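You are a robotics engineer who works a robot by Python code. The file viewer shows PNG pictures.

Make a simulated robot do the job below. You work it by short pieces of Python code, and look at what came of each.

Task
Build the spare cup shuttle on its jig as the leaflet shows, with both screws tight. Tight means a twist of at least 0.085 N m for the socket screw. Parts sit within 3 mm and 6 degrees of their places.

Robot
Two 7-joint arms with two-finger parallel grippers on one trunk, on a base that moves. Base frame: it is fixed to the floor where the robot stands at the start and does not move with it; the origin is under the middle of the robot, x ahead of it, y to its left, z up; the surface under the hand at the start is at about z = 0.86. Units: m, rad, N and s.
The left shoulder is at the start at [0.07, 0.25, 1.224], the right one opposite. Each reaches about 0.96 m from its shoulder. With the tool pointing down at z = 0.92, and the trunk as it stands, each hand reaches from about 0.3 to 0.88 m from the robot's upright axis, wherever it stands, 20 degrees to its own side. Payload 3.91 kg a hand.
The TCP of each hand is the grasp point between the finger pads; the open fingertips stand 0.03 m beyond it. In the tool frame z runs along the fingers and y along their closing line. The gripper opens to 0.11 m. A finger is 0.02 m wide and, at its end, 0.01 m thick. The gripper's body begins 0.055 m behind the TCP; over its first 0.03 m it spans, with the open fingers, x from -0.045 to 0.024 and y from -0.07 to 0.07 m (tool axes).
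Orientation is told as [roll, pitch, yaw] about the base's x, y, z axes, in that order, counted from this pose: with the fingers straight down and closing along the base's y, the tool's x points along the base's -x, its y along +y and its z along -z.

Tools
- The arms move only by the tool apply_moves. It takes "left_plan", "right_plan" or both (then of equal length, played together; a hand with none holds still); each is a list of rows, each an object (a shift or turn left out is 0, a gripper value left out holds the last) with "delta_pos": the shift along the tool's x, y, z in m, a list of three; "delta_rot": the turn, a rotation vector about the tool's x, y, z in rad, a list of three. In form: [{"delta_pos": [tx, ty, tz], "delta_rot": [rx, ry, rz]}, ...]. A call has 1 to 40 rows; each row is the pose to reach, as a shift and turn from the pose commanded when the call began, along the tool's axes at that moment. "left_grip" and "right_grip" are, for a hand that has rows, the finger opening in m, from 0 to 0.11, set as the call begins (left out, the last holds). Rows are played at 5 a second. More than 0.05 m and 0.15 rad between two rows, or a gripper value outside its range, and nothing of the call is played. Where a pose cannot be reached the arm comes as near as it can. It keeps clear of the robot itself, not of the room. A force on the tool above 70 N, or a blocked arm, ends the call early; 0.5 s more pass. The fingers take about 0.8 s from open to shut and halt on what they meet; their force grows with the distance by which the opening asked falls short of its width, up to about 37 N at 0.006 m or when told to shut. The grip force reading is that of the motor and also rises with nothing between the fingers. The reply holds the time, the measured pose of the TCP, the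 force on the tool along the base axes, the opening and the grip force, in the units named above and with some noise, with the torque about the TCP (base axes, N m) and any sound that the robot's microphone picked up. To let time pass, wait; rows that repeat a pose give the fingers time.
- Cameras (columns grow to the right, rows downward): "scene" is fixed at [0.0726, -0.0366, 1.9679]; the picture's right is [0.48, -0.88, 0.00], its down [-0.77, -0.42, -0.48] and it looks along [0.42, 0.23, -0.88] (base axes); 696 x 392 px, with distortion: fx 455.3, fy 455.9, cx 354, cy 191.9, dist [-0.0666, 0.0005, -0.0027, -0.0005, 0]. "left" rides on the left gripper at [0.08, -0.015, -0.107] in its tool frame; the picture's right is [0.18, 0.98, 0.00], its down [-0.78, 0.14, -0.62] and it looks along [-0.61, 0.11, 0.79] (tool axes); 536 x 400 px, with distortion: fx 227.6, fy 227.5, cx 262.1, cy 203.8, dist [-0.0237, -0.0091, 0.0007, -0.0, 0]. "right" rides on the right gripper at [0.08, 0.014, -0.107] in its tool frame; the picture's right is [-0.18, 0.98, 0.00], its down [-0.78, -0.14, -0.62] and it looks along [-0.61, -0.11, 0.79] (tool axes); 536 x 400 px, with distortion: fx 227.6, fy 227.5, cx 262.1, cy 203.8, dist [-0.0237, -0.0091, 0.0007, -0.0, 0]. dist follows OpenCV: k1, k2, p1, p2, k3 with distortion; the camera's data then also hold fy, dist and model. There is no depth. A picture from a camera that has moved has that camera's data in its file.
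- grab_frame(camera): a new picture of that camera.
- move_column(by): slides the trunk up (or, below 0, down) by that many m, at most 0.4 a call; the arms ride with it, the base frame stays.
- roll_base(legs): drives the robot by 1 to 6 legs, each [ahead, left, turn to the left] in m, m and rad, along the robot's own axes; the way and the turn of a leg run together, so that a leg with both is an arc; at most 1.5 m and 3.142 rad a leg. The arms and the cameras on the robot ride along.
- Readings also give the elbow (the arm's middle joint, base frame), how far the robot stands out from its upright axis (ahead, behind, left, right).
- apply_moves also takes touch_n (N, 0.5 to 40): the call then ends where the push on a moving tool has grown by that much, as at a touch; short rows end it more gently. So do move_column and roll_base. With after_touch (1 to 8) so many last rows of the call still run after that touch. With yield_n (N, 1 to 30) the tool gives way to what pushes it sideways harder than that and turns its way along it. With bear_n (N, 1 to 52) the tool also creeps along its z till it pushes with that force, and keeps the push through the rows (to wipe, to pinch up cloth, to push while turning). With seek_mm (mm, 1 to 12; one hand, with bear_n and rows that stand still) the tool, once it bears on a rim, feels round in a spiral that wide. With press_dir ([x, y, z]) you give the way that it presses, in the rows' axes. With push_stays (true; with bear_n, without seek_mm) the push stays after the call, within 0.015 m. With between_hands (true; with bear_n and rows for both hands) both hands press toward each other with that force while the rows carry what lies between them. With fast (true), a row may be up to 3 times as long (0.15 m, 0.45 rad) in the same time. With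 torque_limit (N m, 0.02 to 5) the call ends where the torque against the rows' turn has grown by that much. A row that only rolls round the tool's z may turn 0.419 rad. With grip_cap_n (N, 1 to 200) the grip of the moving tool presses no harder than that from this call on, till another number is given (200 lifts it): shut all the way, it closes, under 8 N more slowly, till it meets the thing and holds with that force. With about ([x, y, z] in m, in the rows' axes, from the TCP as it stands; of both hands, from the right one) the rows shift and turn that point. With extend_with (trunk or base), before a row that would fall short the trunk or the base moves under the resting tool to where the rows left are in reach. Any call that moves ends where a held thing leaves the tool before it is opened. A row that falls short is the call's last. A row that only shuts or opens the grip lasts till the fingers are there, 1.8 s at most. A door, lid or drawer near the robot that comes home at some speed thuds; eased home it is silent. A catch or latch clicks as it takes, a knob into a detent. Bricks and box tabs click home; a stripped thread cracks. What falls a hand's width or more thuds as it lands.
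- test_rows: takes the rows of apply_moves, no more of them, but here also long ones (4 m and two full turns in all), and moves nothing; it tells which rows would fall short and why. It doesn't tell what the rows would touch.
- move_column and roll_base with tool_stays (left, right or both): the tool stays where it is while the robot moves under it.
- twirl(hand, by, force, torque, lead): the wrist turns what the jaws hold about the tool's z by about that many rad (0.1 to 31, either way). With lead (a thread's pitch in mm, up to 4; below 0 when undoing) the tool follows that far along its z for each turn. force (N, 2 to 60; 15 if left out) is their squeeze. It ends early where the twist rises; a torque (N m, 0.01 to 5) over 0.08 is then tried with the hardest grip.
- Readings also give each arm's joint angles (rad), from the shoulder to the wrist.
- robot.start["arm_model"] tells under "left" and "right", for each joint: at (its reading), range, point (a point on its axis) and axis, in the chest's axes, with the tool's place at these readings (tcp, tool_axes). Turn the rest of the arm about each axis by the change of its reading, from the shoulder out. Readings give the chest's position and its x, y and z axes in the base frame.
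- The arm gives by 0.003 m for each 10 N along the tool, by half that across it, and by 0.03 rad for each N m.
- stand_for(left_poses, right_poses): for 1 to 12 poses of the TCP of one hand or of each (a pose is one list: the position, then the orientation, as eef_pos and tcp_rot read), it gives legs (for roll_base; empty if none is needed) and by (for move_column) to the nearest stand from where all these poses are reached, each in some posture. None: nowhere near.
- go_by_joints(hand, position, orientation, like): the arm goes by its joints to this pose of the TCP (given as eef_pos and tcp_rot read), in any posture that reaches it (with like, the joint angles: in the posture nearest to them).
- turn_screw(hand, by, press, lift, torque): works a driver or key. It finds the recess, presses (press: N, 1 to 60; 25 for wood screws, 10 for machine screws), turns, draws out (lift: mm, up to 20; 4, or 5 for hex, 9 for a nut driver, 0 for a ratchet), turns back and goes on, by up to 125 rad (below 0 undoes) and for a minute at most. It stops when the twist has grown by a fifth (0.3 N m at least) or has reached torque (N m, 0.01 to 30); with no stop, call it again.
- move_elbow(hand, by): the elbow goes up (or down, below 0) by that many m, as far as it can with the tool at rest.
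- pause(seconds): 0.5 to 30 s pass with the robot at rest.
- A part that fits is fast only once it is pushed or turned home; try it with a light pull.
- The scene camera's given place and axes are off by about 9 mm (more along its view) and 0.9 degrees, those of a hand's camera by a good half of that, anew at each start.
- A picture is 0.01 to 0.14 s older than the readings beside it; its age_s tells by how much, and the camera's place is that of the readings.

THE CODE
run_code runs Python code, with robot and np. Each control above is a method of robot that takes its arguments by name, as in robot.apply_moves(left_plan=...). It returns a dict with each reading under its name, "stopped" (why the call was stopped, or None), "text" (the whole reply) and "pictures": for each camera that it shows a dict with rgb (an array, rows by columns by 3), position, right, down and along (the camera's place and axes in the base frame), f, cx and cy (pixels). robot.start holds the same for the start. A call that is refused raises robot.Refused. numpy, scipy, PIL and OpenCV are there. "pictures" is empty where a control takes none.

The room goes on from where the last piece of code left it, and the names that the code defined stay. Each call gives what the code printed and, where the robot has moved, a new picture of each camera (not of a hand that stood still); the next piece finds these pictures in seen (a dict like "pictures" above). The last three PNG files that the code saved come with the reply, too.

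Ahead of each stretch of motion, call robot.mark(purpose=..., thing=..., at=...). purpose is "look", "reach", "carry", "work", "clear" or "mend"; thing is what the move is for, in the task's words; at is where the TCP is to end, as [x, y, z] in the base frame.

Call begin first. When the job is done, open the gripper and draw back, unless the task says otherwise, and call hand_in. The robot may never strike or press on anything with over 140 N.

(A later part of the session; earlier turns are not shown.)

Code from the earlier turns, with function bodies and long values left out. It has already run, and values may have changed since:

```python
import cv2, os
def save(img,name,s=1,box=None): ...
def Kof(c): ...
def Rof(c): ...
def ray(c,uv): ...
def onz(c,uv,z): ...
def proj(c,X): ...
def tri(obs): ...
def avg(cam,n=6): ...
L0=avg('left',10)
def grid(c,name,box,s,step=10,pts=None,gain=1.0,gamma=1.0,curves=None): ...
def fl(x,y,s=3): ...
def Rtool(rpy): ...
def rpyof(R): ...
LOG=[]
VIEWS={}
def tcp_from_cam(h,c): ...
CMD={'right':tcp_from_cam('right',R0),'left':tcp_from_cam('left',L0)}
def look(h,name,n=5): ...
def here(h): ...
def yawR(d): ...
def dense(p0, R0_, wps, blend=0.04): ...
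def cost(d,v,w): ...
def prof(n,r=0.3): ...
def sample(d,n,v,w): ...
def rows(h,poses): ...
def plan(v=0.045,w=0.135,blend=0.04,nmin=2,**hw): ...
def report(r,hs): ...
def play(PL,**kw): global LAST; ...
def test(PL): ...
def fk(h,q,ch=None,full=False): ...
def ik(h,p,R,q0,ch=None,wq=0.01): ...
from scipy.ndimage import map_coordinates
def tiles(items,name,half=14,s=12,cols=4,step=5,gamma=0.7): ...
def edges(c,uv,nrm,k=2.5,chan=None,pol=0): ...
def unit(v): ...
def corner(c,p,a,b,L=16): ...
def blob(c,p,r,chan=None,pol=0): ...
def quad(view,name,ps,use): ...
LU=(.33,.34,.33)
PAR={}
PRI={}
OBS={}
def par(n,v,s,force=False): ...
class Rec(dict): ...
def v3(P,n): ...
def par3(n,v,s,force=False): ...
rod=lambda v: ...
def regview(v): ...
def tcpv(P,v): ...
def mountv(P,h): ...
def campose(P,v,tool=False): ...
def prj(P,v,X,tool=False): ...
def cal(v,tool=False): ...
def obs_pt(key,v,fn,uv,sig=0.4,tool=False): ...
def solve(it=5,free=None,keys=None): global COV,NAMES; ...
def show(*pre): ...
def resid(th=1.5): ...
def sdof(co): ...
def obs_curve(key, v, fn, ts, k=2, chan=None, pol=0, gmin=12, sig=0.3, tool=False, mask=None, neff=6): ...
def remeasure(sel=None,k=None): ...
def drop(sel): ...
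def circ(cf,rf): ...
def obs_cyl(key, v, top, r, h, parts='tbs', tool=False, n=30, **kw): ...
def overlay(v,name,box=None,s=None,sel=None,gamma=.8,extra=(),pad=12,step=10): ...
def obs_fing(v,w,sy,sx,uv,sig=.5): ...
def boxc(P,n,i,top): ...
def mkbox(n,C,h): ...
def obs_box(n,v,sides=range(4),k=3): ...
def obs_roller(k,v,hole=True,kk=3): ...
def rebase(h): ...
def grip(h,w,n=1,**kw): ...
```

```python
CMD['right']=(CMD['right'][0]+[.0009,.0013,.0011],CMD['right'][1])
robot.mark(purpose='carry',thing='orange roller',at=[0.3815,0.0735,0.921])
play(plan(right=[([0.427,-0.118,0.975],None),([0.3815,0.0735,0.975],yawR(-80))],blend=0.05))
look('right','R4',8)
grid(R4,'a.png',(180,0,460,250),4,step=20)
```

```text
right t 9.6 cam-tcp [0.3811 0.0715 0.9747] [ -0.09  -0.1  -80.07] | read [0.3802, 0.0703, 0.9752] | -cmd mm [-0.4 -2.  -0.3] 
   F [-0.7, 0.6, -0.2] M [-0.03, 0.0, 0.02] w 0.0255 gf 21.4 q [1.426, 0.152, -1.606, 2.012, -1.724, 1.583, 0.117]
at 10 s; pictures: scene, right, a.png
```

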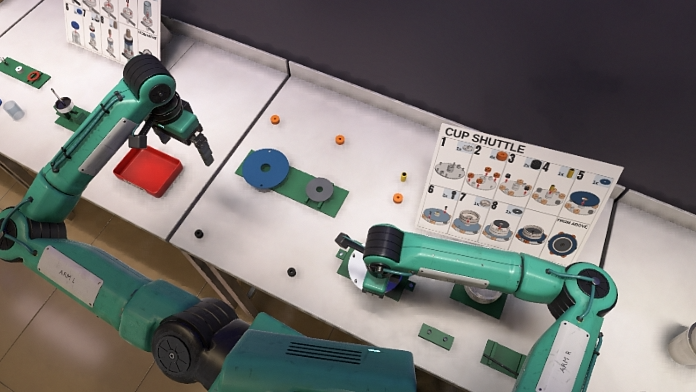

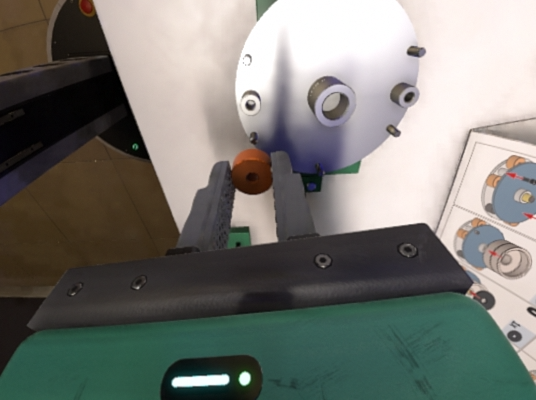

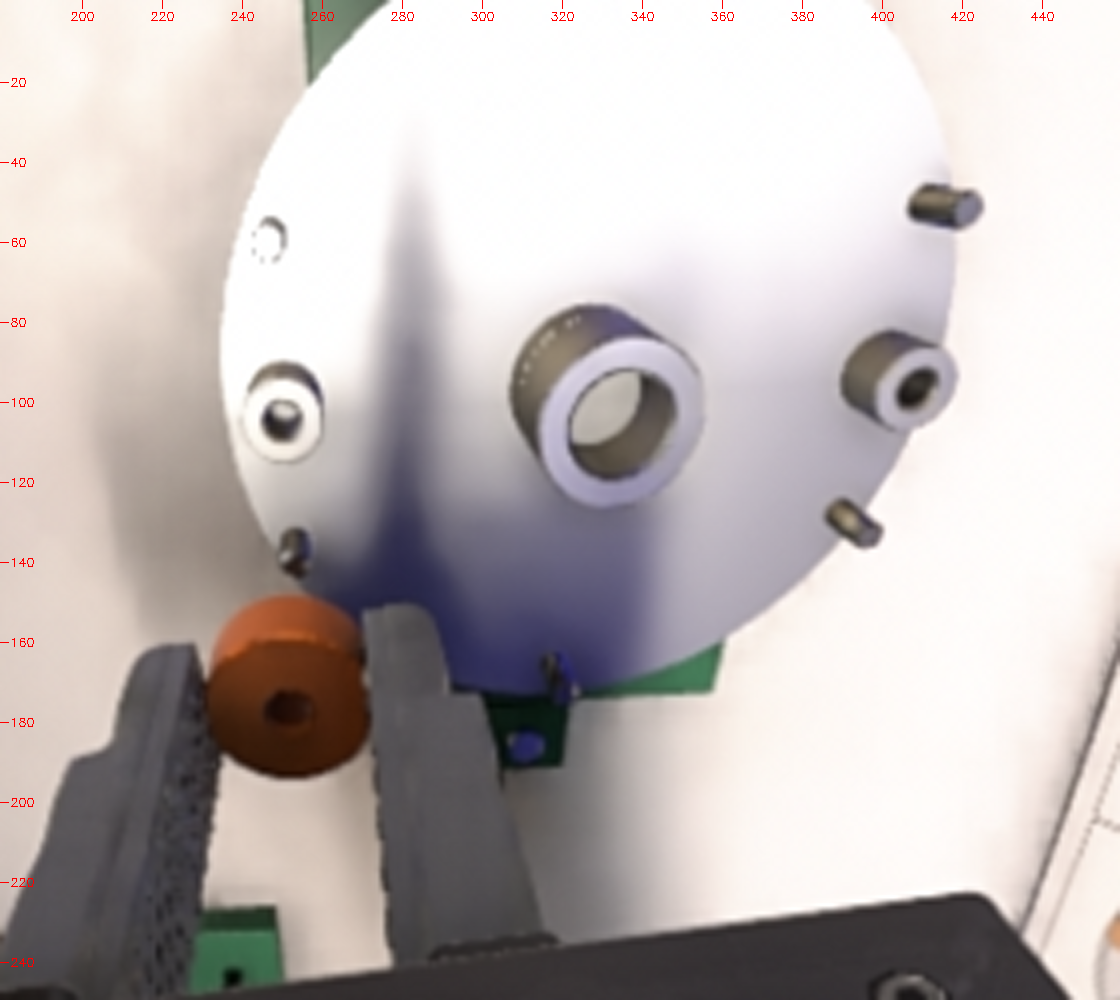

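```python
print(tri([(cal('S0'),(375.8,261.9)),(cal('R4'),(335,105))]), tri([(cal('S0'),(385.1,244.6)),(cal('R4'),(408.6,96.3))]), tri([(cal('S0'),(365.6,284)),(cal('R4'),(250.2,104.3))]))
def plxy(P,x,y,z):
    c,s=np.cos(P['pl.a']),np.sin(P['pl.a']); return np.array([P['pl.x']+c*x-s*y,P['pl.y']+s*x+c*y,P['pl.z']+z])
PINS={'FL':(1,1),'FR':(1,-1),'NL':(-1,1),'NR':(-1,-1),'L':(0,1),'R':(0,-1)}
def pintop(P,n):
    a,b=PINS[n]; return plxy(P,a*P['pin.a'],b*(P['pin.b'] if a else P['pin.c']),P['pin.h'])
def sotop(P,s): return plxy(P,s*P['so.d'],0,P['so.h'])
def hubtop(P): return plxy(P,0,0,P['hub.h'])
for n,v,s in [('pl.x',.437,.01),('pl.y',.1035,.01),('pl.z',.892,.01),('pl.a',.045,.03),('pl.r',.068,.003),('pin.a',.057,.003),('pin.b',.028,.003),('pin.c',.061,.003),('pin.h',.012,.003),('pin.r',.003,.001),('so.d',.057,.003),('so.h',.013,.003),('so.r',.0075,.002),('so.ri',.0035,.002),('hub.h',.024,.005),('hub.r',.014,.002),('hub.ri',.009,.002)]: par(n,v,s)
for v,l in {'S0':[(375.8,261.9),(385.1,244.6),(365.6,284)],'R4':[(335,105),(408.6,96.3),(250.2,104.3)]}.items():
    obs_pt('i_hub',v,hubtop,l[0],.5);obs_pt('i_sF',v,lambda P:sotop(P,1),l[1],.5);obs_pt('i_sN',v,lambda P:sotop(P,-1),l[2],.5)
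mid=lambda n:(lambda P:pintop(P,n)-[0,0,P['pin.h']/2])
for n,uv in {'NR':(376,290),'NL':(355.5,280.5),'FL':(374.9,241.3),'FR':(395.2,250.3),'L':(353.5,255),'R':(398,275.6)}.items(): obs_pt('i_'+n,'S0',mid(n),uv,.4)
for n,uv in {'NR':(253,137.6),'NL':(246.5,59.5),'FL':(416,51),'FR':(393,130.3),'R':(319.3,169)}.items(): obs_pt('i_'+n,'R4',mid(n),uv,.6)
obs_pt('i_L','L0',mid('L'),fl(1541,943),.6); obs_pt('i_FL','L0',mid('FL'),fl(1553,845),.6)
solve(4)
def inpoly(poly):
    poly=cv2.convexHull(np.array(poly,np.float32)); return poly
def occl(v,w,held=None):
    # mask of what the gripper (and a held cylinder: r, z0, z1) hides
    c=VIEWS[v]; m=np.zeros(c['rgb'].shape[:2],np.uint8)
    def fill(X): cv2.fillConvexPoly(m,cv2.convexHull(np.clip(prj(PAR,v,X,True),-2000,2000).round().astype(np.int32)),1)
    for s in(-1,1):
        fill([[x,s*(w/2+y),z] for x in(-.0105,.011) for y in(0,.012) for z in(-.06,.025)])
        fill([[x,s*(w/2+y),z] for x in(-.0105,.012) for y in(0,.021) for z in(-.06,.003)])
    fill([[x,y,z] for x in(-.03,.024) for y in(-.062,.062) for z in(-.058,-.08)])
    m[300:]=1
    if held:
        t=np.linspace(0,6.28,24); fill([[held[0]*np.cos(a),held[0]*np.sin(a),z] for a in t for z in held[1:]])
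    c['occ']=cv2.dilate(m,np.ones((5,5),np.uint8))>0
def obs_plate(v,pins=PINS,posts=(1,-1),hub=True,rim=False,k=2.5):
    for n in pins: obs_cyl('pin'+n,v,lambda P,n=n:pintop(P,n),lambda P:P['pin.r'],lambda P:P['pin.h'],'tbs',n=10,k=k,chan=LU,gmin=20,neff=2)
    for s in posts:
        obs_cyl(('so',s),v,lambda P,s=s:sotop(P,s),lambda P:P['so.r'],lambda P:P['so.h'],'Tbs',n=16,k=k,chan=LU,gmin=15,neff=4)
        obs_cyl(('soi',s),v,lambda P,s=s:sotop(P,s),lambda P:P['so.ri'],lambda P:0,'T',n=10,k=min(k,2),chan=LU,gmin=25,neff=3)
    if hub:
        obs_cyl('hub',v,hubtop,lambda P:P['hub.r'],lambda P:P['hub.h'],'Tbs',k=k,chan=LU,gmin=15)
        obs_cyl('hubi',v,hubtop,lambda P:P['hub.ri'],lambda P:0,'t',k=k,chan=LU,gmin=20)
    if rim: obs_cyl('plrim',v,lambda P:plxy(P,0,0,0),lambda P:P['pl.r'],lambda P:0,'t',k=k,chan=LU,gmin=20)
occl('R4',.0255,(.014,.016,.03)); obs_plate('R4',pins=['FL','FR','NR'],k=3,rim=True)
for v in['R3']:
    regview(v); occl(v,.0255,(.014,.016,.03)); obs_box('cm',v); obs_box('sh',v); obs_roller('o4',v)
drop(lambda k:k[0]=='R3' and k[1][0] in('o4','o4h'))
solve(4); remeasure(lambda k:k[0]=='R4',k=2); solve(4); remeasure(lambda k:k[0]=='R4',k=1.5); solve(3)
show('right','tz','pl','pin','so','hub','R4','R3'); resid()
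overlay('R4','a.png',(225,30,435,180))
```

```text
(array([0.4367, 0.1038, 0.9212]), [array([-0. ,  0.1]), array([0.3, 0.1])]) (array([0.4939, 0.1062, 0.9061]), [array([0. , 0.1]), array([ 0.4, -0.1])]) (array([0.3796, 0.1013, 0.9084]), [array([-0.,  0.]), array([0.1, 0.1])])
right .t.x=-7.79(0.63) .t.y=3.68(0.23) .t.z=2.36(2.25) .r.x=-10.24(1.02) .r.y=-6.20(1.62) .r.z=-0.34(1.29) .bias=-139.78(39.25)
tz =867.13(2.32)
pl .x=436.54(0.40) .y=103.70(0.54) .z=892.92(2.37) .a=46.41(1.73) .r=68.65(0.31)
pin .a=57.07(0.25) .b=27.75(0.13) .c=60.66(0.45) .h=12.93(0.36) .r=2.75(0.06)
so .d=57.10(0.25) .h=13.91(0.28) .r=7.06(0.06) .ri=3.53(0.10)
hub .h=28.85(0.38) .r=13.59(0.08) .ri=8.94(0.11)
R4 .t.x=0.22(0.32) .t.y=0.05(0.33) .t.z=-0.01(0.38) .r.x=0.02(0.96) .r.y=-0.37(0.94) .r.z=-0.00(0.98)
R3 .t.x=-0.28(0.23) .t.y=-0.15(0.24) .t.z=-0.66(0.26) .r.x=-0.03(0.98) .r.y=-0.07(0.88) .r.z=-0.65(0.76)
res ('L0', 'o2') 2.33 2
res ('R0', ('fing', 0.11, -1, -1)) 2.76 2
res ('R0', ('fing', 0.0501, 1, 1)) 1.76 2
res ('R2', ('o4', 'b')) 1.51 28
res ('R2', ('o4h', 't')) 1.73 60
res ('R4', 'i_hub') 1.52 2
res ('R4', ('pinFL', 's', -1)) 1.65 7
res ('R4', ('pinNR', 't')) 2.2 7
res ('R4', (('so', -1), 's', 1)) 1.87 7
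at 10 s; pictures: a.png
```

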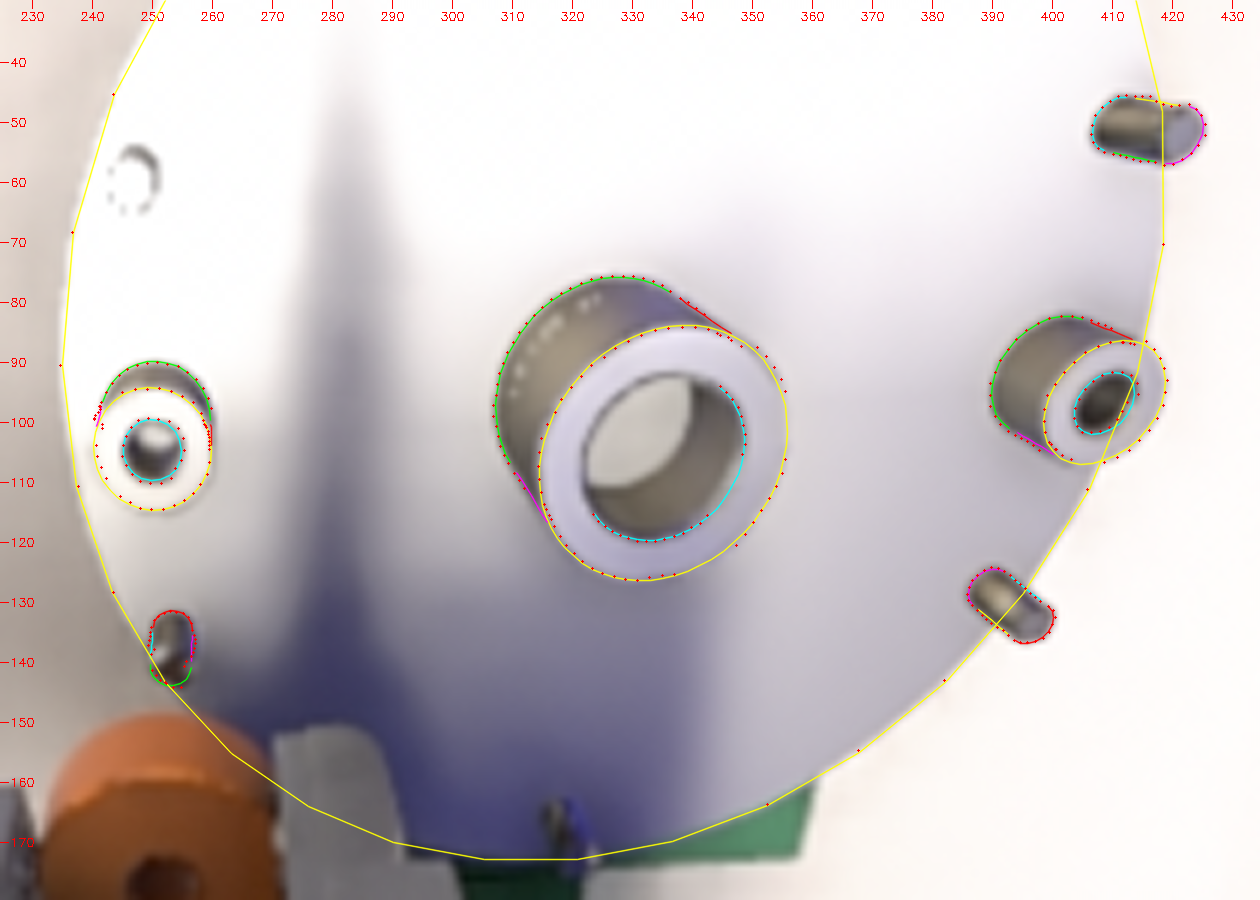

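```python
def fit_held(n,v,t,zg,parts='tb',hole=True):
    # roller in the tool frame; n.z is its foot
    par(n+'.x',0,.004,True); par(n+'.y',0,.0005,True); par(n+'.z',zg-PAR['tz'],.01,True)
    OBS[('g',n)]=lambda P:np.array([(P[n+'.z']+P['tz']-zg)/.0006])
    top=lambda P:[P[n+'.x'],P[n+'.y'],P[n+'.z']-P[t+'.h']]
    c0=prj(PAR,v,top(PAR),True)[0]; rr=PAR[t+'.r']*1580
    mk=lambda m:np.abs(m[:,0]-c0[0])<rr*.88
    for k in(3.5,2,1.5):
        obs_cyl(n,v,top,lambda P:P[t+'.r'],lambda P:P[t+'.h'],parts,tool=True,k=k,gmin=6,mask=mk)
        if hole: obs_cyl(n+'h',v,top,lambda P:P['hole.r'],lambda P:0,'T',tool=True,chan=(.7,.3,0),k=min(k,2.5),gmin=5,neff=4)
        solve(3,free=lambda a:a.startswith(n+'.'),keys=lambda k:k[0] in(v,'g'))
    return v3(PAR,n)
print(fit_held('h4','R4','or',.8952)); solve(2); show('h4')
overlay('R4','a.png',sel=lambda k:k[0] in('h4','h4h'))
def over(n,target,R,gap): return np.array(target)+[0,0,gap]-R@v3(PAR,n)
tg=over('h4',pintop(PAR,'NR'),yawR(-80),.004); print(tg)
PL=plan(right=[(tg,yawR(-80))],v=0.015); PL['right']+=[PL['right'][-1]]
play(PL)
look('right','R5',8); regview('R5'); occl('R5',.0255,(.014,.016,.03)); obs_plate('R5',pins=['FL','FR'],k=3,rim=True)
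solve(3); remeasure(lambda k:k[0]=='R5',k=1.5); solve(3)
def misfit(n,v,tf):
    f=lambda P:(lambda p,R:tf(P)-(p+R@v3(P,n)))(*tcpv(P,v))
    rc=Rec(PAR); e=f(rc); J=np.zeros((3,len(NAMES)))
    for a in rc.u:
        if a in NAMES:
            o=PAR[a]; PAR[a]=o+1e-6; J[:,NAMES.index(a)]=(f(PAR)-e)/1e-6; PAR[a]=o
    print('target - held (mm)',(e*1e3).round(2),'+-',(np.sqrt(np.diag(J@COV@J.T))*1e3).round(2)); return e
e=misfit('h4','R5',lambda P:pintop(P,'NR')); show('right','pl','pin','h4','R5')
overlay('R5','b.png')
```

```text
[0.0009 0.0004 0.0274]
h4 .x=0.86(0.66) .y=0.38(0.18) .z=27.69(2.28)
[0.3806 0.0724 0.9376]
right t 10.7 cam-tcp [0.3801 0.0706 0.9365] [ -0.13  -0.05 -80.03] | read [0.3794, 0.0683, 0.9368] | -cmd mm [-0.5 -1.9 -1. ] 
   F [-0.7, 0.3, 0.2] M [0.01, -0.03, 0.0] w 0.0255 gf 22.2 q [1.377, 0.157, -1.665, 1.995, -1.798, 1.539, 0.106]
target - held (mm) [-0.59  2.32 -3.29] +- [0.14 0.41 0.76]
right .t.x=-7.72(0.57) .t.y=3.59(0.22) .t.z=2.33(2.19) .r.x=-10.69(0.94) .r.y=-6.10(1.40) .r.z=-0.63(1.25) .bias=-132.25(31.94)
pl .x=436.14(0.35) .y=103.91(0.52) .z=892.63(2.29) .a=46.92(1.49) .r=68.64(0.29)
pin .a=57.13(0.24) .b=27.75(0.12) .c=60.67(0.45) .h=13.03(0.22) .r=2.76(0.04)
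h4 .x=0.86(0.63) .y=0.38(0.18) .z=27.77(2.27)
R5 .t.x=0.66(0.25) .t.y=-0.24(0.26) .t.z=0.21(0.29) .r.x=-0.17(0.94) .r.y=-0.74(0.90) .r.z=-0.30(0.82)
at 11 s; pictures: scene, right, a.png, b.png
```

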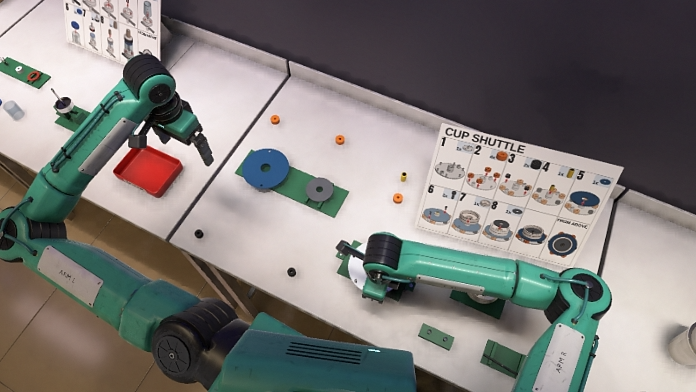

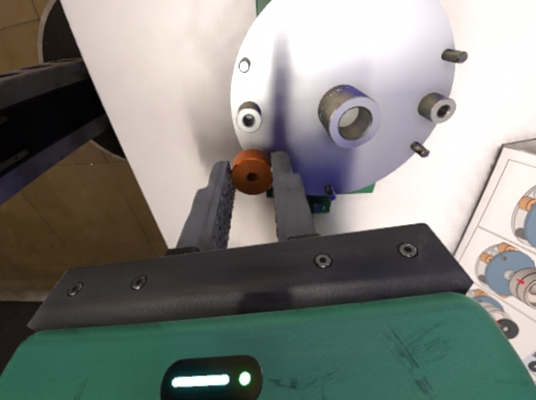

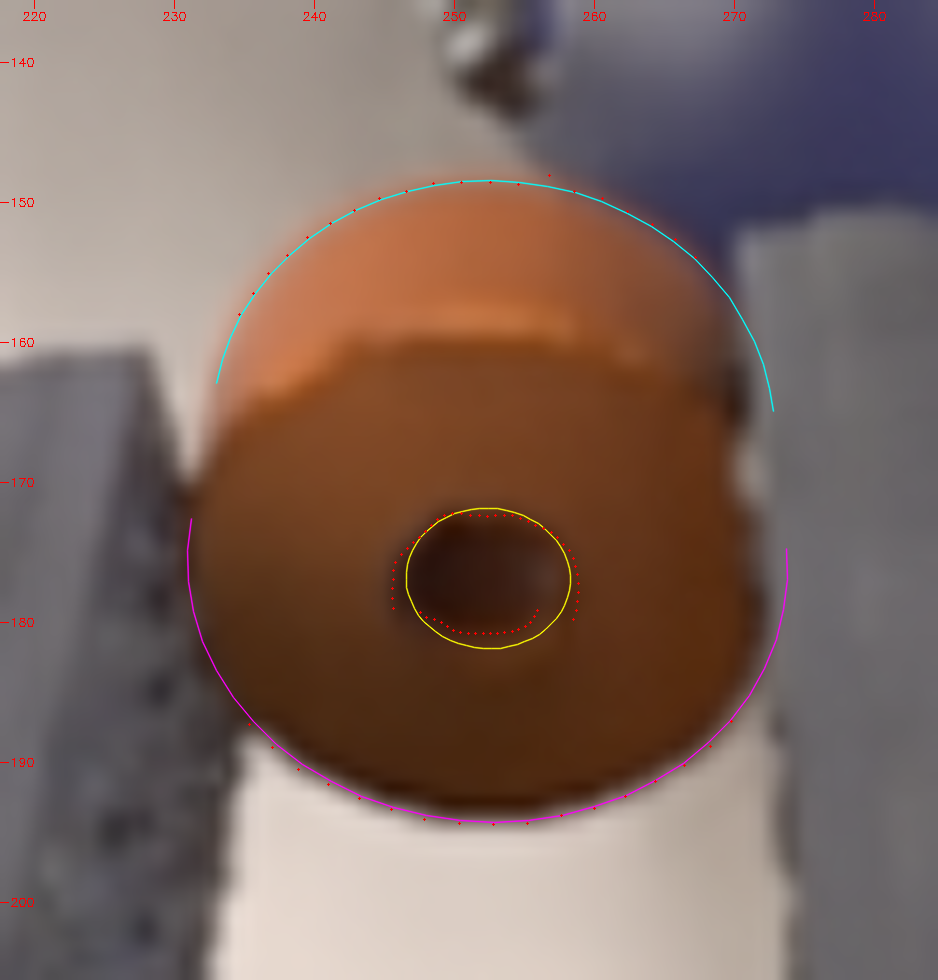

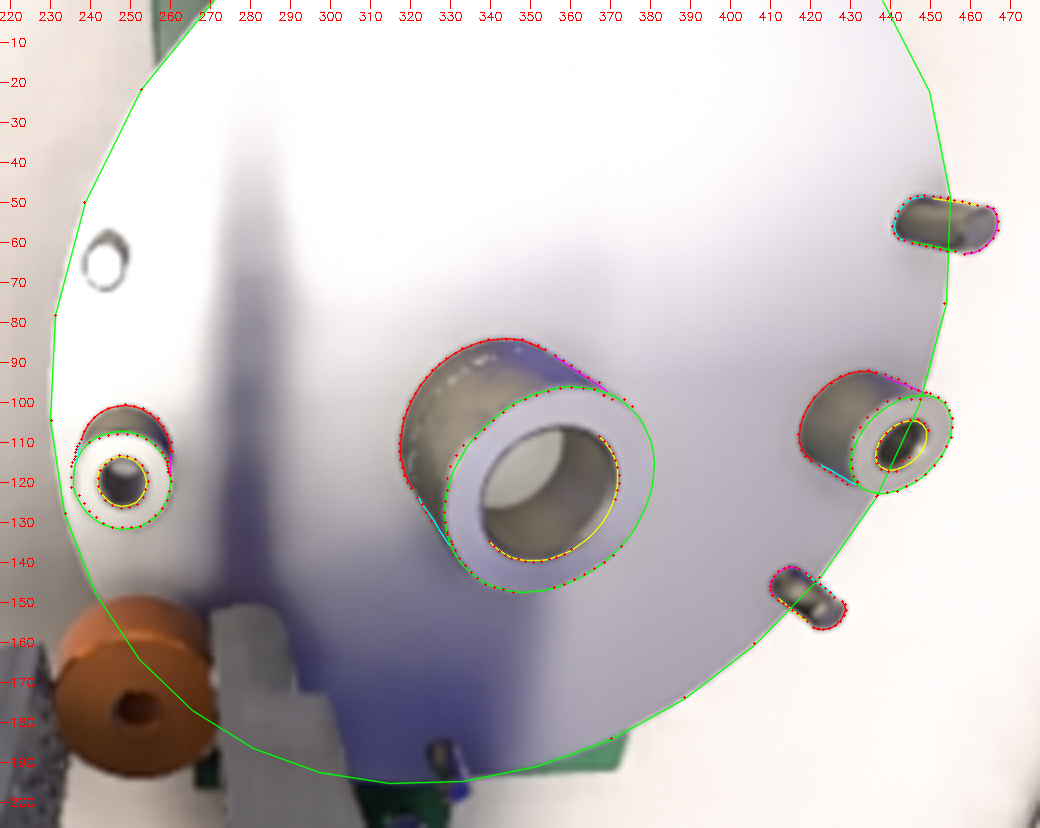

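```python
def shift(h,d,n=2,**kw):
    p,R=CMD[h]; return play({h:[(p+np.array(d)*(i+1)/n,R) for i in range(n)]},**kw)
def now_err(h,n,tf,v):
    p,R=here(h); p=p+v3(PAR,v+'.t'); R=rod(v3(PAR,v+'.r'))@R
    e=tf(PAR)-(p+R@v3(PAR,n)); print('  err mm',(e*1e3).round(2)); return e
shift('right',[e[0],e[1],-.001])
e=now_err('right','h4',lambda P:pintop(P,'NR'),'R5')
if np.hypot(*e[:2])<.0008:
    r=shift('right',[e[0]*.5,e[1]*.5,e[2]-PAR['pin.h']-.001],n=8,touch_n=5); print(r['text'])
    e=now_err('right','h4',lambda P:pintop(P,'NR'),'R5')
look('right','R6',6); grid(R6,'a.png',(190,90,310,220),8,gamma=.7)
```

```text
right t 11.6 cam-tcp [0.3786 0.0717 0.9376] [  0.03  -0.11 -80.01] | read [0.3787, 0.0712, 0.9372] | -cmd mm [-1.3 -3.   1.1] 
   F [-0.2, 0.5, 0.0] M [0.0, -0.04, 0.01] w 0.0255 gf 22.2 q [1.375, 0.152, -1.665, 1.993, -1.799, 1.539, 0.11]
  err mm [ 0.79  1.18 -4.43]
at 12 s; pictures: scene, a.png
```

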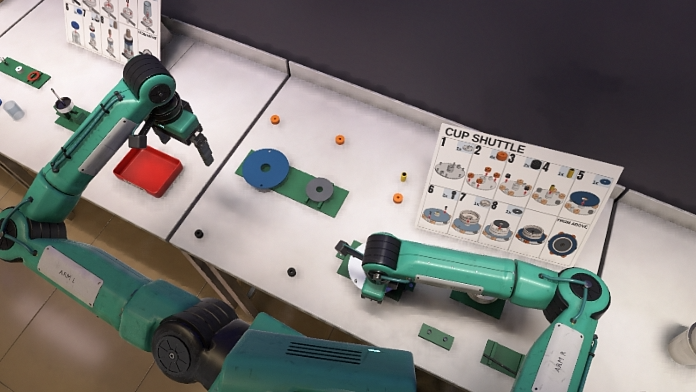

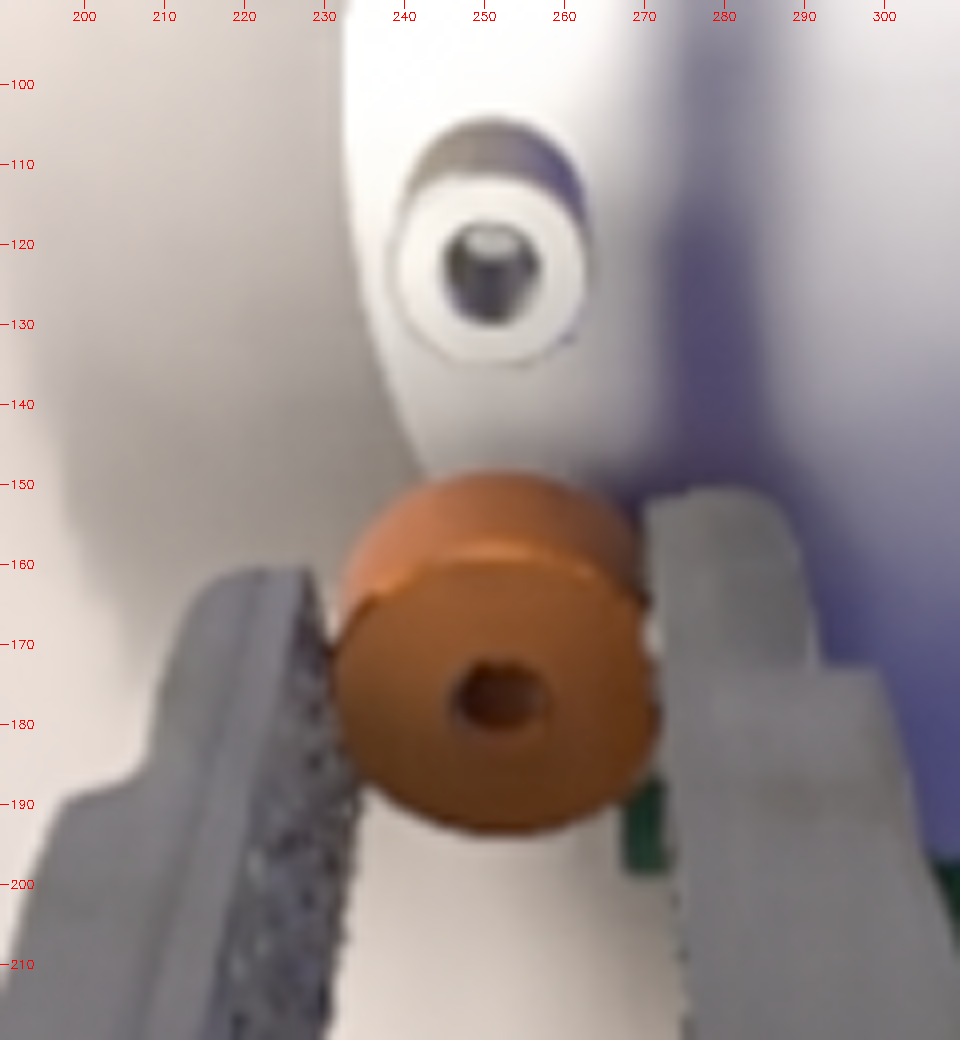

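```python
for n in PRI:
    if n.split('.')[0] in VIEWS and '.t.' in n: PRI[n]=(0,.0007)
def regview(v):
    c=VIEWS[v]
    if c['hand']!='scene' and 'tcp' not in c:
        c['tcp']=tcp_from_cam(c['hand'],c); par3(v+'.t',[0,0,0],.0007,True); par3(v+'.r',[0,0,0],.0012,True)
def locate(v,w,held,pins,posts=(1,-1),hub=True,rim=True):
    regview(v); occl(v,w,held); obs_plate(v,pins=pins,posts=posts,hub=hub,k=3,rim=rim)
    for k in (2,1.5):
        solve(3,free=lambda a:a.startswith(v+'.'),keys=lambda k:k[0]==v); remeasure(lambda k:k[0]==v,k=k)
    solve(3)
locate('R6',.0255,(.014,.016,.03),['FL','FR'])
e=misfit('h4','R6',lambda P:pintop(P,'NR')); show('right','pl','R0','R1','R2','R3','R4','R5','R6')
for v,l in zip(['R1','R2',None,'R3','R4','R5','R6'],LOG):
    if v: 
        p=tcpv(PAR,v)[0]; print(v,p,'cam',((l[1]-p)*1e3).round(1),'read',((l[3]-p)*1e3).round(1),'cmd',((l[5][0]-p)*1e3).round(1))
```

```text
target - held (mm) [ 0.78  0.39 -2.74] +- [0.14 0.43 0.78]
right .t.x=-7.56(0.67) .t.y=3.61(0.22) .t.z=2.44(2.19) .r.x=-10.48(0.91) .r.y=-6.24(1.33) .r.z=-0.45(1.28) .bias=-144.17(28.24)
pl .x=436.00(0.43) .y=103.90(0.63) .z=893.11(2.30) .a=46.79(1.44) .r=68.60(0.31)
R0 .t.x=-0.30(0.52) .t.y=0.21(0.57) .t.z=-0.31(0.47) .r.x=-0.09(0.90) .r.y=0.09(0.95) .r.z=-0.09(0.87)
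R1 .t.x=0.23(0.36) .t.y=-0.12(0.37) .t.z=0.63(0.41) .r.x=-0.03(0.97) .r.y=-0.33(0.92) .r.z=0.50(0.78)
R2 .t.x=-0.64(0.34) .t.y=0.07(0.35) .t.z=0.46(0.35) .r.x=-0.06(0.99) .r.y=0.64(0.85) .r.z=0.29(0.76)
R3 .t.x=-0.55(0.35) .t.y=-0.19(0.36) .t.z=-0.61(0.37) .r.x=0.04(0.98) .r.y=-0.22(0.88) .r.z=-0.66(0.76)
R4 .t.x=-0.24(0.34) .t.y=0.02(0.35) .t.z=0.36(0.43) .r.x=0.14(0.95) .r.y=-0.18(0.91) .r.z=0.15(0.77)
R5 .t.x=0.60(0.34) .t.y=-0.41(0.35) .t.z=0.69(0.39) .r.x=-0.14(0.94) .r.y=-0.83(0.89) .r.z=-0.24(0.76)
R6 .t.x=0.60(0.34) .t.y=0.34(0.35) .t.z=-1.06(0.39) .r.x=-0.02(1.10) .r.y=0.25(1.02) .r.z=0.03(0.83)
R1 [ 0.422  -0.1318  0.9993] cam [-0.2  0.1 -0.6] read [-0.3 -1.3  0.3] cmd [1.  1.8 0.7]
R2 [ 0.4256 -0.1249  0.9176] cam [ 0.6 -0.1 -0.5] read [ 0.3 -1.1 -0.3] cmd [1.6 1.4 0.4]
R3 [ 0.4276 -0.1234  0.8953] cam [0.6 0.2 0.6] read [ 0.5 -1.8 -0.4] cmd [-0.3 -0.8 -1.1]
R4 [0.3809 0.0715 0.975 ] cam [ 0.2 -0.  -0.4] read [-0.7 -1.2  0.2] cmd [ 0.6  2.  -0. ]
R5 [0.3807 0.0702 0.9372] cam [-0.6  0.4 -0.7] read [-1.3 -1.9 -0.4] cmd [-0.1  2.3  0.4]
R6 [0.3793 0.0721 0.9366] cam [-0.6 -0.3  1.1] read [-0.6 -0.9  0.6] cmd [ 0.7  2.7 -0. ]
at 12 s; pictures: none, as the robot has not moved
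```

```python
CMD['right']=(CMD['right'][0]-[.0006,.0020,.0002],CMD['right'][1])
def insert(h,e,depth,step=.002,**kw):
    p,R=CMD[h]; p=p+[e[0],e[1],0]; tot=-e[2]+depth; n=int(np.ceil(tot/step))
    return play({h:[(p-[0,0,.0007],R)]+[(p-[0,0,tot*(i+1)/n],R) for i in range(n)]},**kw)
r=insert('right',e*[.8,1,1],PAR['pin.h']+.001,touch_n=5); print(r['text'])
look('right','R7',6); locate('R7',.0255,(.014,.016,.03),['FL','FR']); e=misfit('h4','R7',lambda P:pintop(P,'NR')-[0,0,P['pin.h']])
grid(R7,'a.png',(190,90,310,220),8,gamma=.7)
```

```text
STOPPED: stopped in row 10 (right hand): the force on the tool changed by as much as was asked; the commanded pose now lies on the row's line, as far along as the tool got
right t 14.2 cam-tcp [0.3808 0.0739 0.9225] [ -0.1   -0.17 -80.03] | read [0.3795, 0.0723, 0.9206] | -cmd mm [0.8 0.7 2.9] 
   F [-0.2, -0.3, 0.4] M [-0.02, -0.03, -0.02] w 0.0255 gf 22.5 q [1.356, 0.148, -1.686, 1.976, -1.826, 1.524, 0.101]
time_s: 14.2
left_eef_pos: [0.3809, 0.5472, 1.1804]
left_tcp_rot: [-0.002, 0.002, -0.001]
left_force: [0.2, -0.7, -0.3]
left_moment: [0.02, 0.0, -0.01]
left_grip_width: 0.1101
left_grasp_force: 0.0
left_joint angles: [-0.874, 1.484, 1.342, 1.998, 1.721, -2.016, 0.382]
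left_elbow: [0.0648, 0.6495, 1.208]
right_eef_pos: [0.3795, 0.0723, 0.9206]
right_tcp_rot: [-0.002, -0.002, -1.397]
right_force: [-0.2, -0.3, 0.4]
right_moment: [-0.02, -0.03, -0.02]
right_grip_width: 0.0255
right_grasp_force: 22.5
right_joint angles: [1.356, 0.148, -1.686, 1.976, -1.826, 1.524, 0.101]
right_elbow: [0.4604, -0.2907, 1.1389]
right joints allow a turn about the tool's z of: [3.142, -3.142]
trunk travel left (down, up): [-0.659, 0.281]
robot x, y, heading: [0.0008, -0.0006, -0.002]
stands out: [0.536, 0.29, 0.72, 0.356]
chest position: [0.0037, 0.0031, 1.2223]
chest axes: [[1.0, 0.0, -0.0029], [0.0, 1.0, -0.0021], [0.0029, 0.0021, 1.0]]
stopped in row 10 (right hand): the force on the tool changed by as much as was asked; the commanded pose now lies on the row's line, as far along as the tool got
target - held (mm) [-0.47 -0.62 -1.55] +- [0.13 0.43 0.77]
at 14 s; pictures: scene, right, a.png
```

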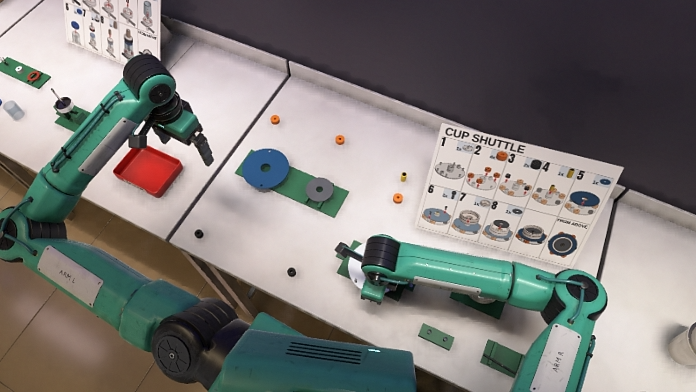

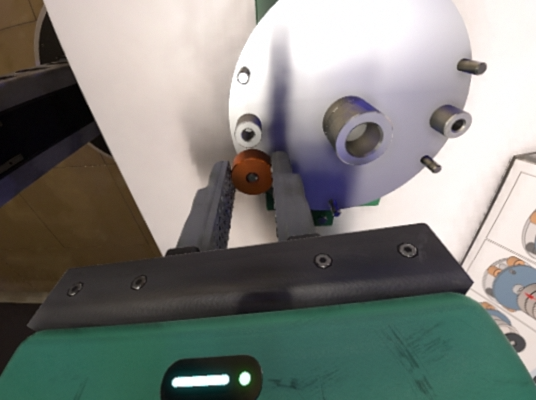

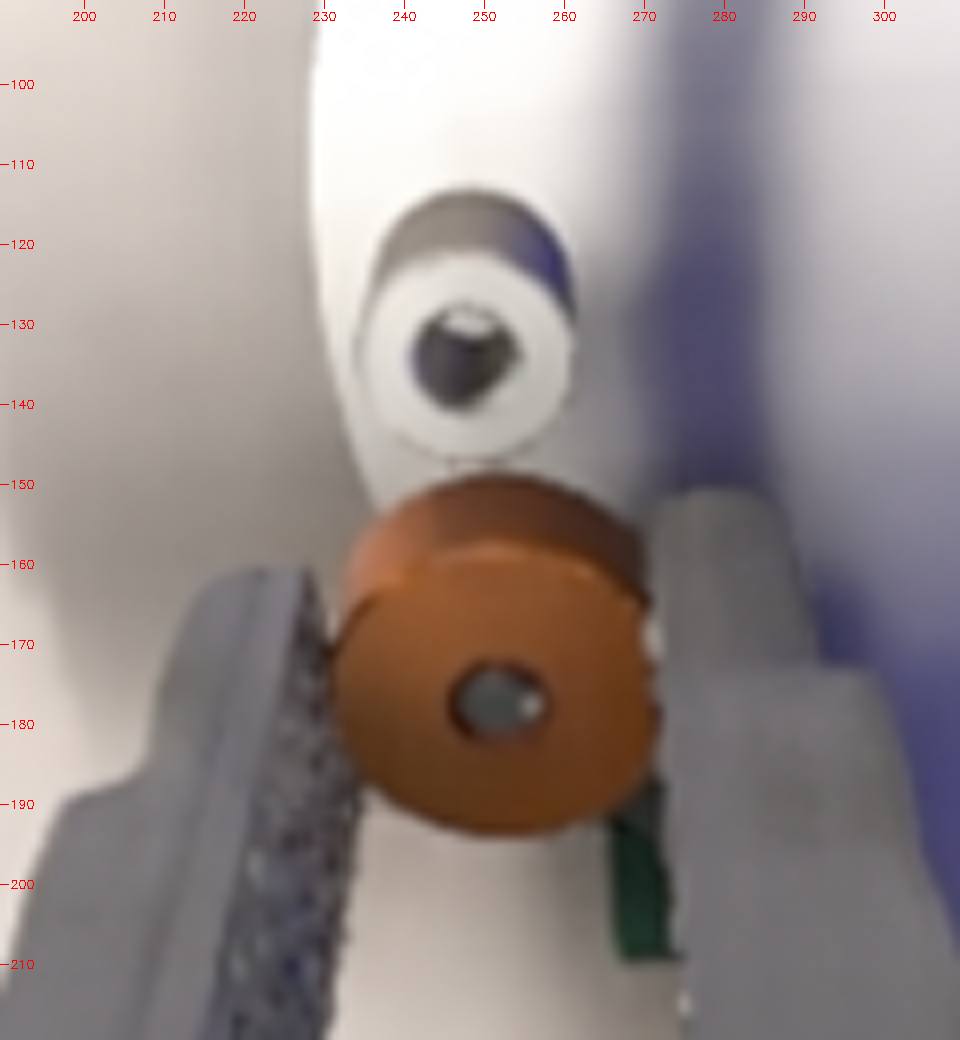

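```python
def seated(n,v,tf,gap=.0005):
    OBS[('g',n,'seat')]=lambda P:(lambda p,R:(tf(P)+[0,0,gap]-(p+R@v3(P,n)))/[.0003,.0003,.0006])(*tcpv(P,v))
seated('h4','R7',lambda P:pintop(P,'NR')-[0,0,P['pin.h']]); solve(3); show('right','tz','pl','f','or','h4')
cS=cal('S0')
def s1(x,y): return (400+(x+.5)/6.5-.5,110+(y+.5)/6.5-.5)
TL,TR,BL,BR=s1(274,86),s1(1458,373),s1(97,765),s1(1112,1032)
bl=onz(cS,BL,.868); br=onz(cS,BR,.868); print(bl,br)
ex=unit(br-bl)
print('panel1 hub',tri([(cS,s1(328,372)),(cal('R0'),(535-(185+352/6),399-(130+392/6)))]))
A,_=tri([(cS,s1(572,387)),(cal('R0'),(535-(185+692/6-.4),399-(130+195/6-.4)))]); print(A,_)
nrm=unit(np.cross(ex,A-bl))
for uv in (TL,TR):
    d=ray(cS,uv)[0]; print(cS['position']+d*((bl-cS['position'])@nrm)/(d@nrm))
print('y top',tri([(cS,(403.7,173.8)),(cal('L0'),fl(1396,558))]))
grid(L0,'a.png',(0,140,110,280),7)
```

```text
right .t.x=-7.65(0.65) .t.y=3.61(0.21) .t.z=2.45(2.19) .r.x=-10.56(0.84) .r.y=-6.21(1.19) .r.z=-0.46(1.26) .bias=-124.74(25.69)
tz =866.84(2.26)
pl .x=435.97(0.40) .y=104.03(0.62) .z=893.38(2.28) .a=46.42(1.39) .r=68.43(0.28)
f .z=24.78(2.26) .hw=9.63(0.12) .dy=0.61(0.25) .x=0.81(0.72)
or .h=12.32(0.32) .r=13.17(0.09)
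h4 .x=0.68(0.70) .y=0.26(0.17) .z=28.28(2.25)
[0.5904 0.0657 0.868 ] [ 0.6776 -0.339   0.868 ]
panel1 hub (array([0.7041, 0.0425, 1.0259]), [array([0.3, 0.4]), array([0.9, 0.3])])
[ 0.7198 -0.0399  1.0586] [array([0., 0.]), array([0., 0.])]
[0.7326 0.0978 1.1345]
[ 0.8197 -0.3074  1.1342]
y top (array([0.7095, 0.1579, 0.8967]), [array([ 0. , -0.2]), array([-0. , -0.2])])
at 14 s; pictures: a.png
```

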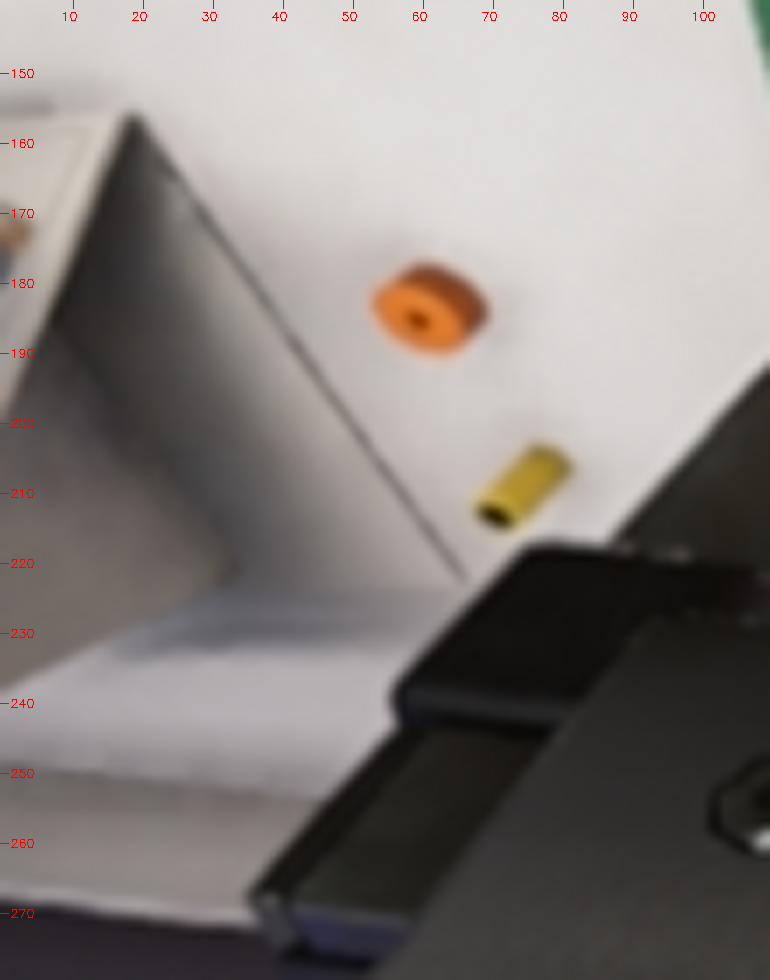

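```python
CMD['right']=(tcpv(PAR,'R7')[0],CMD['right'][1])
robot.mark(purpose='clear',thing='orange roller',at=[0.36,-0.2,1.0])
p,R=CMD['right']
PL=plan(right=[(p+[0,0,0.075],None),([0.36,-0.2,1.0],R)],blend=0.035); PL['right']=[(p,R)]*2+PL['right']
play(PL,right_grip=0.036)
look('right','R8',6)
robot.mark(purpose='reach',thing='orange roller',at=[PAR['o1.x'],PAR['o1.y'],0.895])
tg=np.array([PAR['o1.x'],PAR['o1.y'],0.99])
q,e_=ik('left',tg,yawR(-80),np.array([1.4,0.85,-1.4,0.84,1.6,-1.55,-1.45])); print(q,e_,onz(cS,(160,62),.867))
r=robot.go_by_joints(hand='left',position=tg.tolist(),orientation=[0,0,float(np.radians(-80))],like=q.tolist())
CMD['left']=(tg,yawR(-80)); report(r,['left']); print(r['text'])
look('left','L1',8); look('scene','S2',4)
```

```text
right t 17.5 cam-tcp [ 0.3594 -0.1997  0.9992] [  0.02   0.07 -79.91] | read [0.3609, -0.2015, 0.9992] | -cmd mm [-0.6  0.3 -0.8] 
   F [0.4, -0.1, 0.4] M [0.0, 0.0, -0.04] w 0.0364 gf 0.0 q [1.459, 0.974, -1.571, 2.471, -1.686, 1.562, -0.248]
[ 1.4513  0.8591 -1.4481  0.7849  1.4931 -1.5385 -1.4743] 7.6083610204358115e-06 [0.7297 1.0631 0.867 ]
left t 23.9 cam-tcp [0.7121 0.5895 0.9901] [ -0.21   0.12 -80.14] | read [0.7117, 0.5887, 0.9897] | -cmd mm [0.1 1.1 0.1] 
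   F [-0.2, 0.5, 0.1] M [0.02, -0.02, -0.01] w 0.1101 gf 0.0 q [1.426, 0.871, -1.377, 0.813, 1.445, -1.566, -1.464]
time_s: 23.9
left_eef_pos: [0.7117, 0.5887, 0.9897]
left_tcp_rot: [-0.003, 0.0, -1.397]
left_force: [-0.2, 0.5, 0.1]
left_moment: [0.02, -0.02, -0.01]
left_grip_width: 0.1101
left_grasp_force: 0.0
left_joint angles: [1.426, 0.871, -1.377, 0.813, 1.445, -1.566, -1.464]
left_elbow: [0.3386, 0.5443, 1.1876]
right_eef_pos: [0.361, -0.2017, 0.9991]
right_tcp_rot: [0.0, -0.001, -1.397]
right_force: [0.5, 0.4, 0.1]
right_moment: [-0.01, 0.0, 0.01]
right_grip_width: 0.0364
right_grasp_force: 0.0
right_joint angles: [1.457, 0.974, -1.574, 2.475, -1.691, 1.562, -0.243]
right_elbow: [0.3083, -0.5728, 1.1988]
trunk travel left (down, up): [-0.659, 0.281]
robot x, y, heading: [0.0008, -0.0006, -0.002]
stands out: [0.783, 0.29, 0.693, 0.637]
chest position: [0.0058, 0.001, 1.223]
chest axes: [[1.0, 0.0, -0.0037], [0.0, 1.0, -0.0007], [0.0037, 0.0007, 1.0]]
at 24 s; pictures: scene, right, left
```

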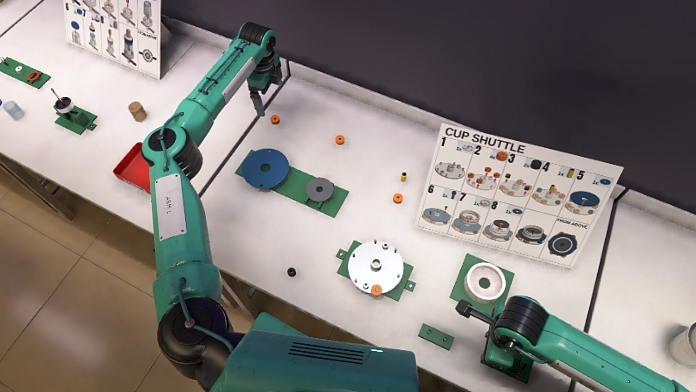

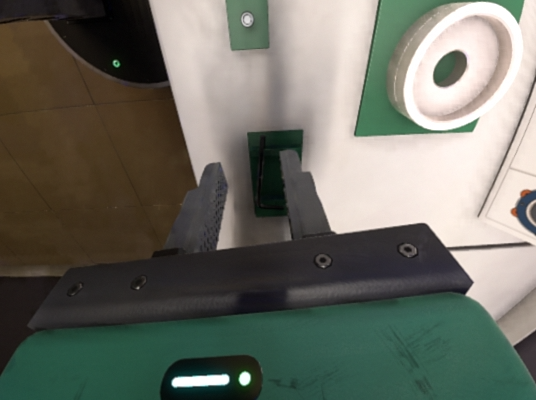

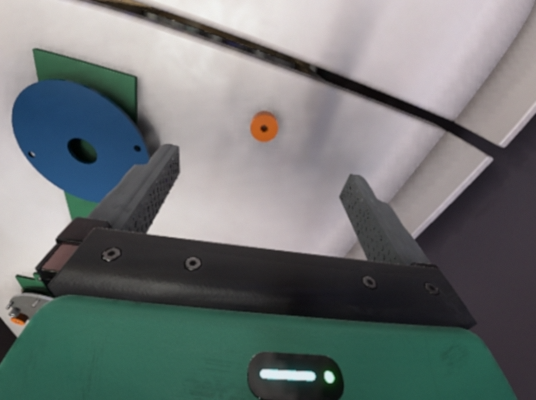

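```python
par3('right.rb',[0,0,0],.002); par3('left.rb',[0,0,0],.002)
def obs_read(v,rd):
    regview(v); h=VIEWS[v]['hand']; rd=np.array(rd)
    OBS[(v,'read')]=lambda P:(tcpv(P,v)[0]+v3(P,h+'.rb')-rd)/.0006
for v,l in zip(['R1','R2',None,'R3','R4','R5','R6','R7','R8','L1'],LOG):
    if v: obs_read(v,l[3])
obs_read('R0',robot.start['right_eef_pos']); obs_read('L0',robot.start['left_eef_pos'])
def view(h,name,w=None,held=None,n=6):
    look(h,name,n); regview(name); obs_read(name,LAST[h+'_eef_pos']); occl(name,LAST[h+'_grip_width'] if w is None else w,held); return name
occl('L1',.11); occl('R8',.0364); occl('L0',.11); occl('R0',.11)
obs_box('cm','R8'); obs_box('sh','R8'); obs_box('lm','L1'); obs_roller('o1','L1')
X,_=tri([(cal('S0'),(265.2,167.3)),(cal('L0'),fl(920,678)),(cal('L1'),(82.5,150.5))]); print(X,_)
print(tri([(cal('S0'),(269,150.8)),(cal('L0'),fl(896,612)),(cal('L1'),(137.3,148))]),tri([(cal('S0'),(260.9,184.7)),(cal('L0'),fl(948,755)),(cal('L1'),(30.5,154.5))]))
par3('cv',X,.005); par('cv.r',.0685,.002); par('cv.ri',.0145,.002); par('cv.th',.004,.002)
cvtop=lambda P:v3(P,'cv')
for v in['S0','L0','L1']:
    obs_cyl('cv',v,cvtop,lambda P:P['cv.r'],lambda P:P['cv.th'],'tb',k=3,gmin=15)
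    obs_cyl('cvi',v,cvtop,lambda P:P['cv.ri'],lambda P:0,'T',k=2,chan=(0,0,1),gmin=8)
solve(3); remeasure(lambda k:k[0]=='L1' or k[1][0] in('cv','cvi'),k=1.5); solve(3)
show('left','right','tz','f','o1','o2','o3','cv','L1'); resid(1.8); print(sdof({'tz':1,'f.z':1}))
overlay('L1','a.png',(0,40,290,240))
grid(L1,'b.png',(0,70,170,220),7,gamma=.7)
```

```text
[0.547  0.5086 0.8867] [array([-0. ,  0.1]), array([0.3, 0.1]), array([0.2, 0.7])]
(array([0.5993, 0.5304, 0.8859]), [array([0.2, 0. ]), array([0.2, 0.1]), array([-0.3, -0.1])]) (array([0.494 , 0.4865, 0.8884]), [array([0. , 0.1]), array([0.4, 0. ]), array([0.2, 0.6])])
left .t.x=-4.83(0.52) .t.y=-1.56(0.18) .t.z=0.92(2.01) .r.x=-2.20(0.92) .r.y=1.40(1.43) .r.z=-1.21(1.08) .bias=93.68(49.68) .rb.x=0.33(0.58) .rb.y=-0.35(0.58) .rb.z=-0.35(0.56)
right .t.x=-7.88(0.51) .t.y=3.74(0.18) .t.z=2.62(2.01) .r.x=-9.95(0.77) .r.y=-5.99(1.09) .r.z=0.15(1.05) .bias=-123.47(25.28) .rb.x=-0.26(0.30) .rb.y=-1.37(0.30) .rb.z=-0.13(0.30)
tz =865.91(2.04)
f .z=24.94(2.09) .hw=9.62(0.12) .dy=0.61(0.25) .x=0.65(0.60)
o1 .x=711.37(0.54) .y=588.68(0.60)
o2 .x=741.29(0.61) .y=378.91(0.70)
o3 .x=646.90(0.44) .y=143.41(0.48)
cv .x=546.83(0.46) .y=508.68(0.50) .z=888.03(2.04) .r=65.53(0.16) .ri=14.04(0.13) .th=4.06(0.48)
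L1 .t.x=-0.47(0.49) .t.y=-0.52(0.48) .t.z=0.18(0.47) .r.x=-0.14(1.11) .r.y=-0.24(1.10) .r.z=0.22(1.05)
res ('L0', 'o2') 1.87 2
res ('R0', ('fing', 0.11, -1, -1)) 2.81 2
res ('R2', ('o4h', 't')) 2.87 60
res ('R4', ('pinNR', 't')) 2.27 7
res ('R4', ('h4h', 't')) 2.38 58
res ('R5', (('so', -1), 's', -1)) 2.26 6
res ('R6', (('so', 1), 's', 1)) 1.86 7
res ('R6', (('soi', 1), 't')) 1.85 16
res ('R6', (('so', -1), 's', -1)) 2.53 5
res ('R7', (('soi', 1), 't')) 2.17 15
res ('R7', ('hub', 't')) 1.91 37
(np.float64(890.8439565016052), np.float64(0.8458354697339924))
at 24 s; pictures: a.png, b.png
```

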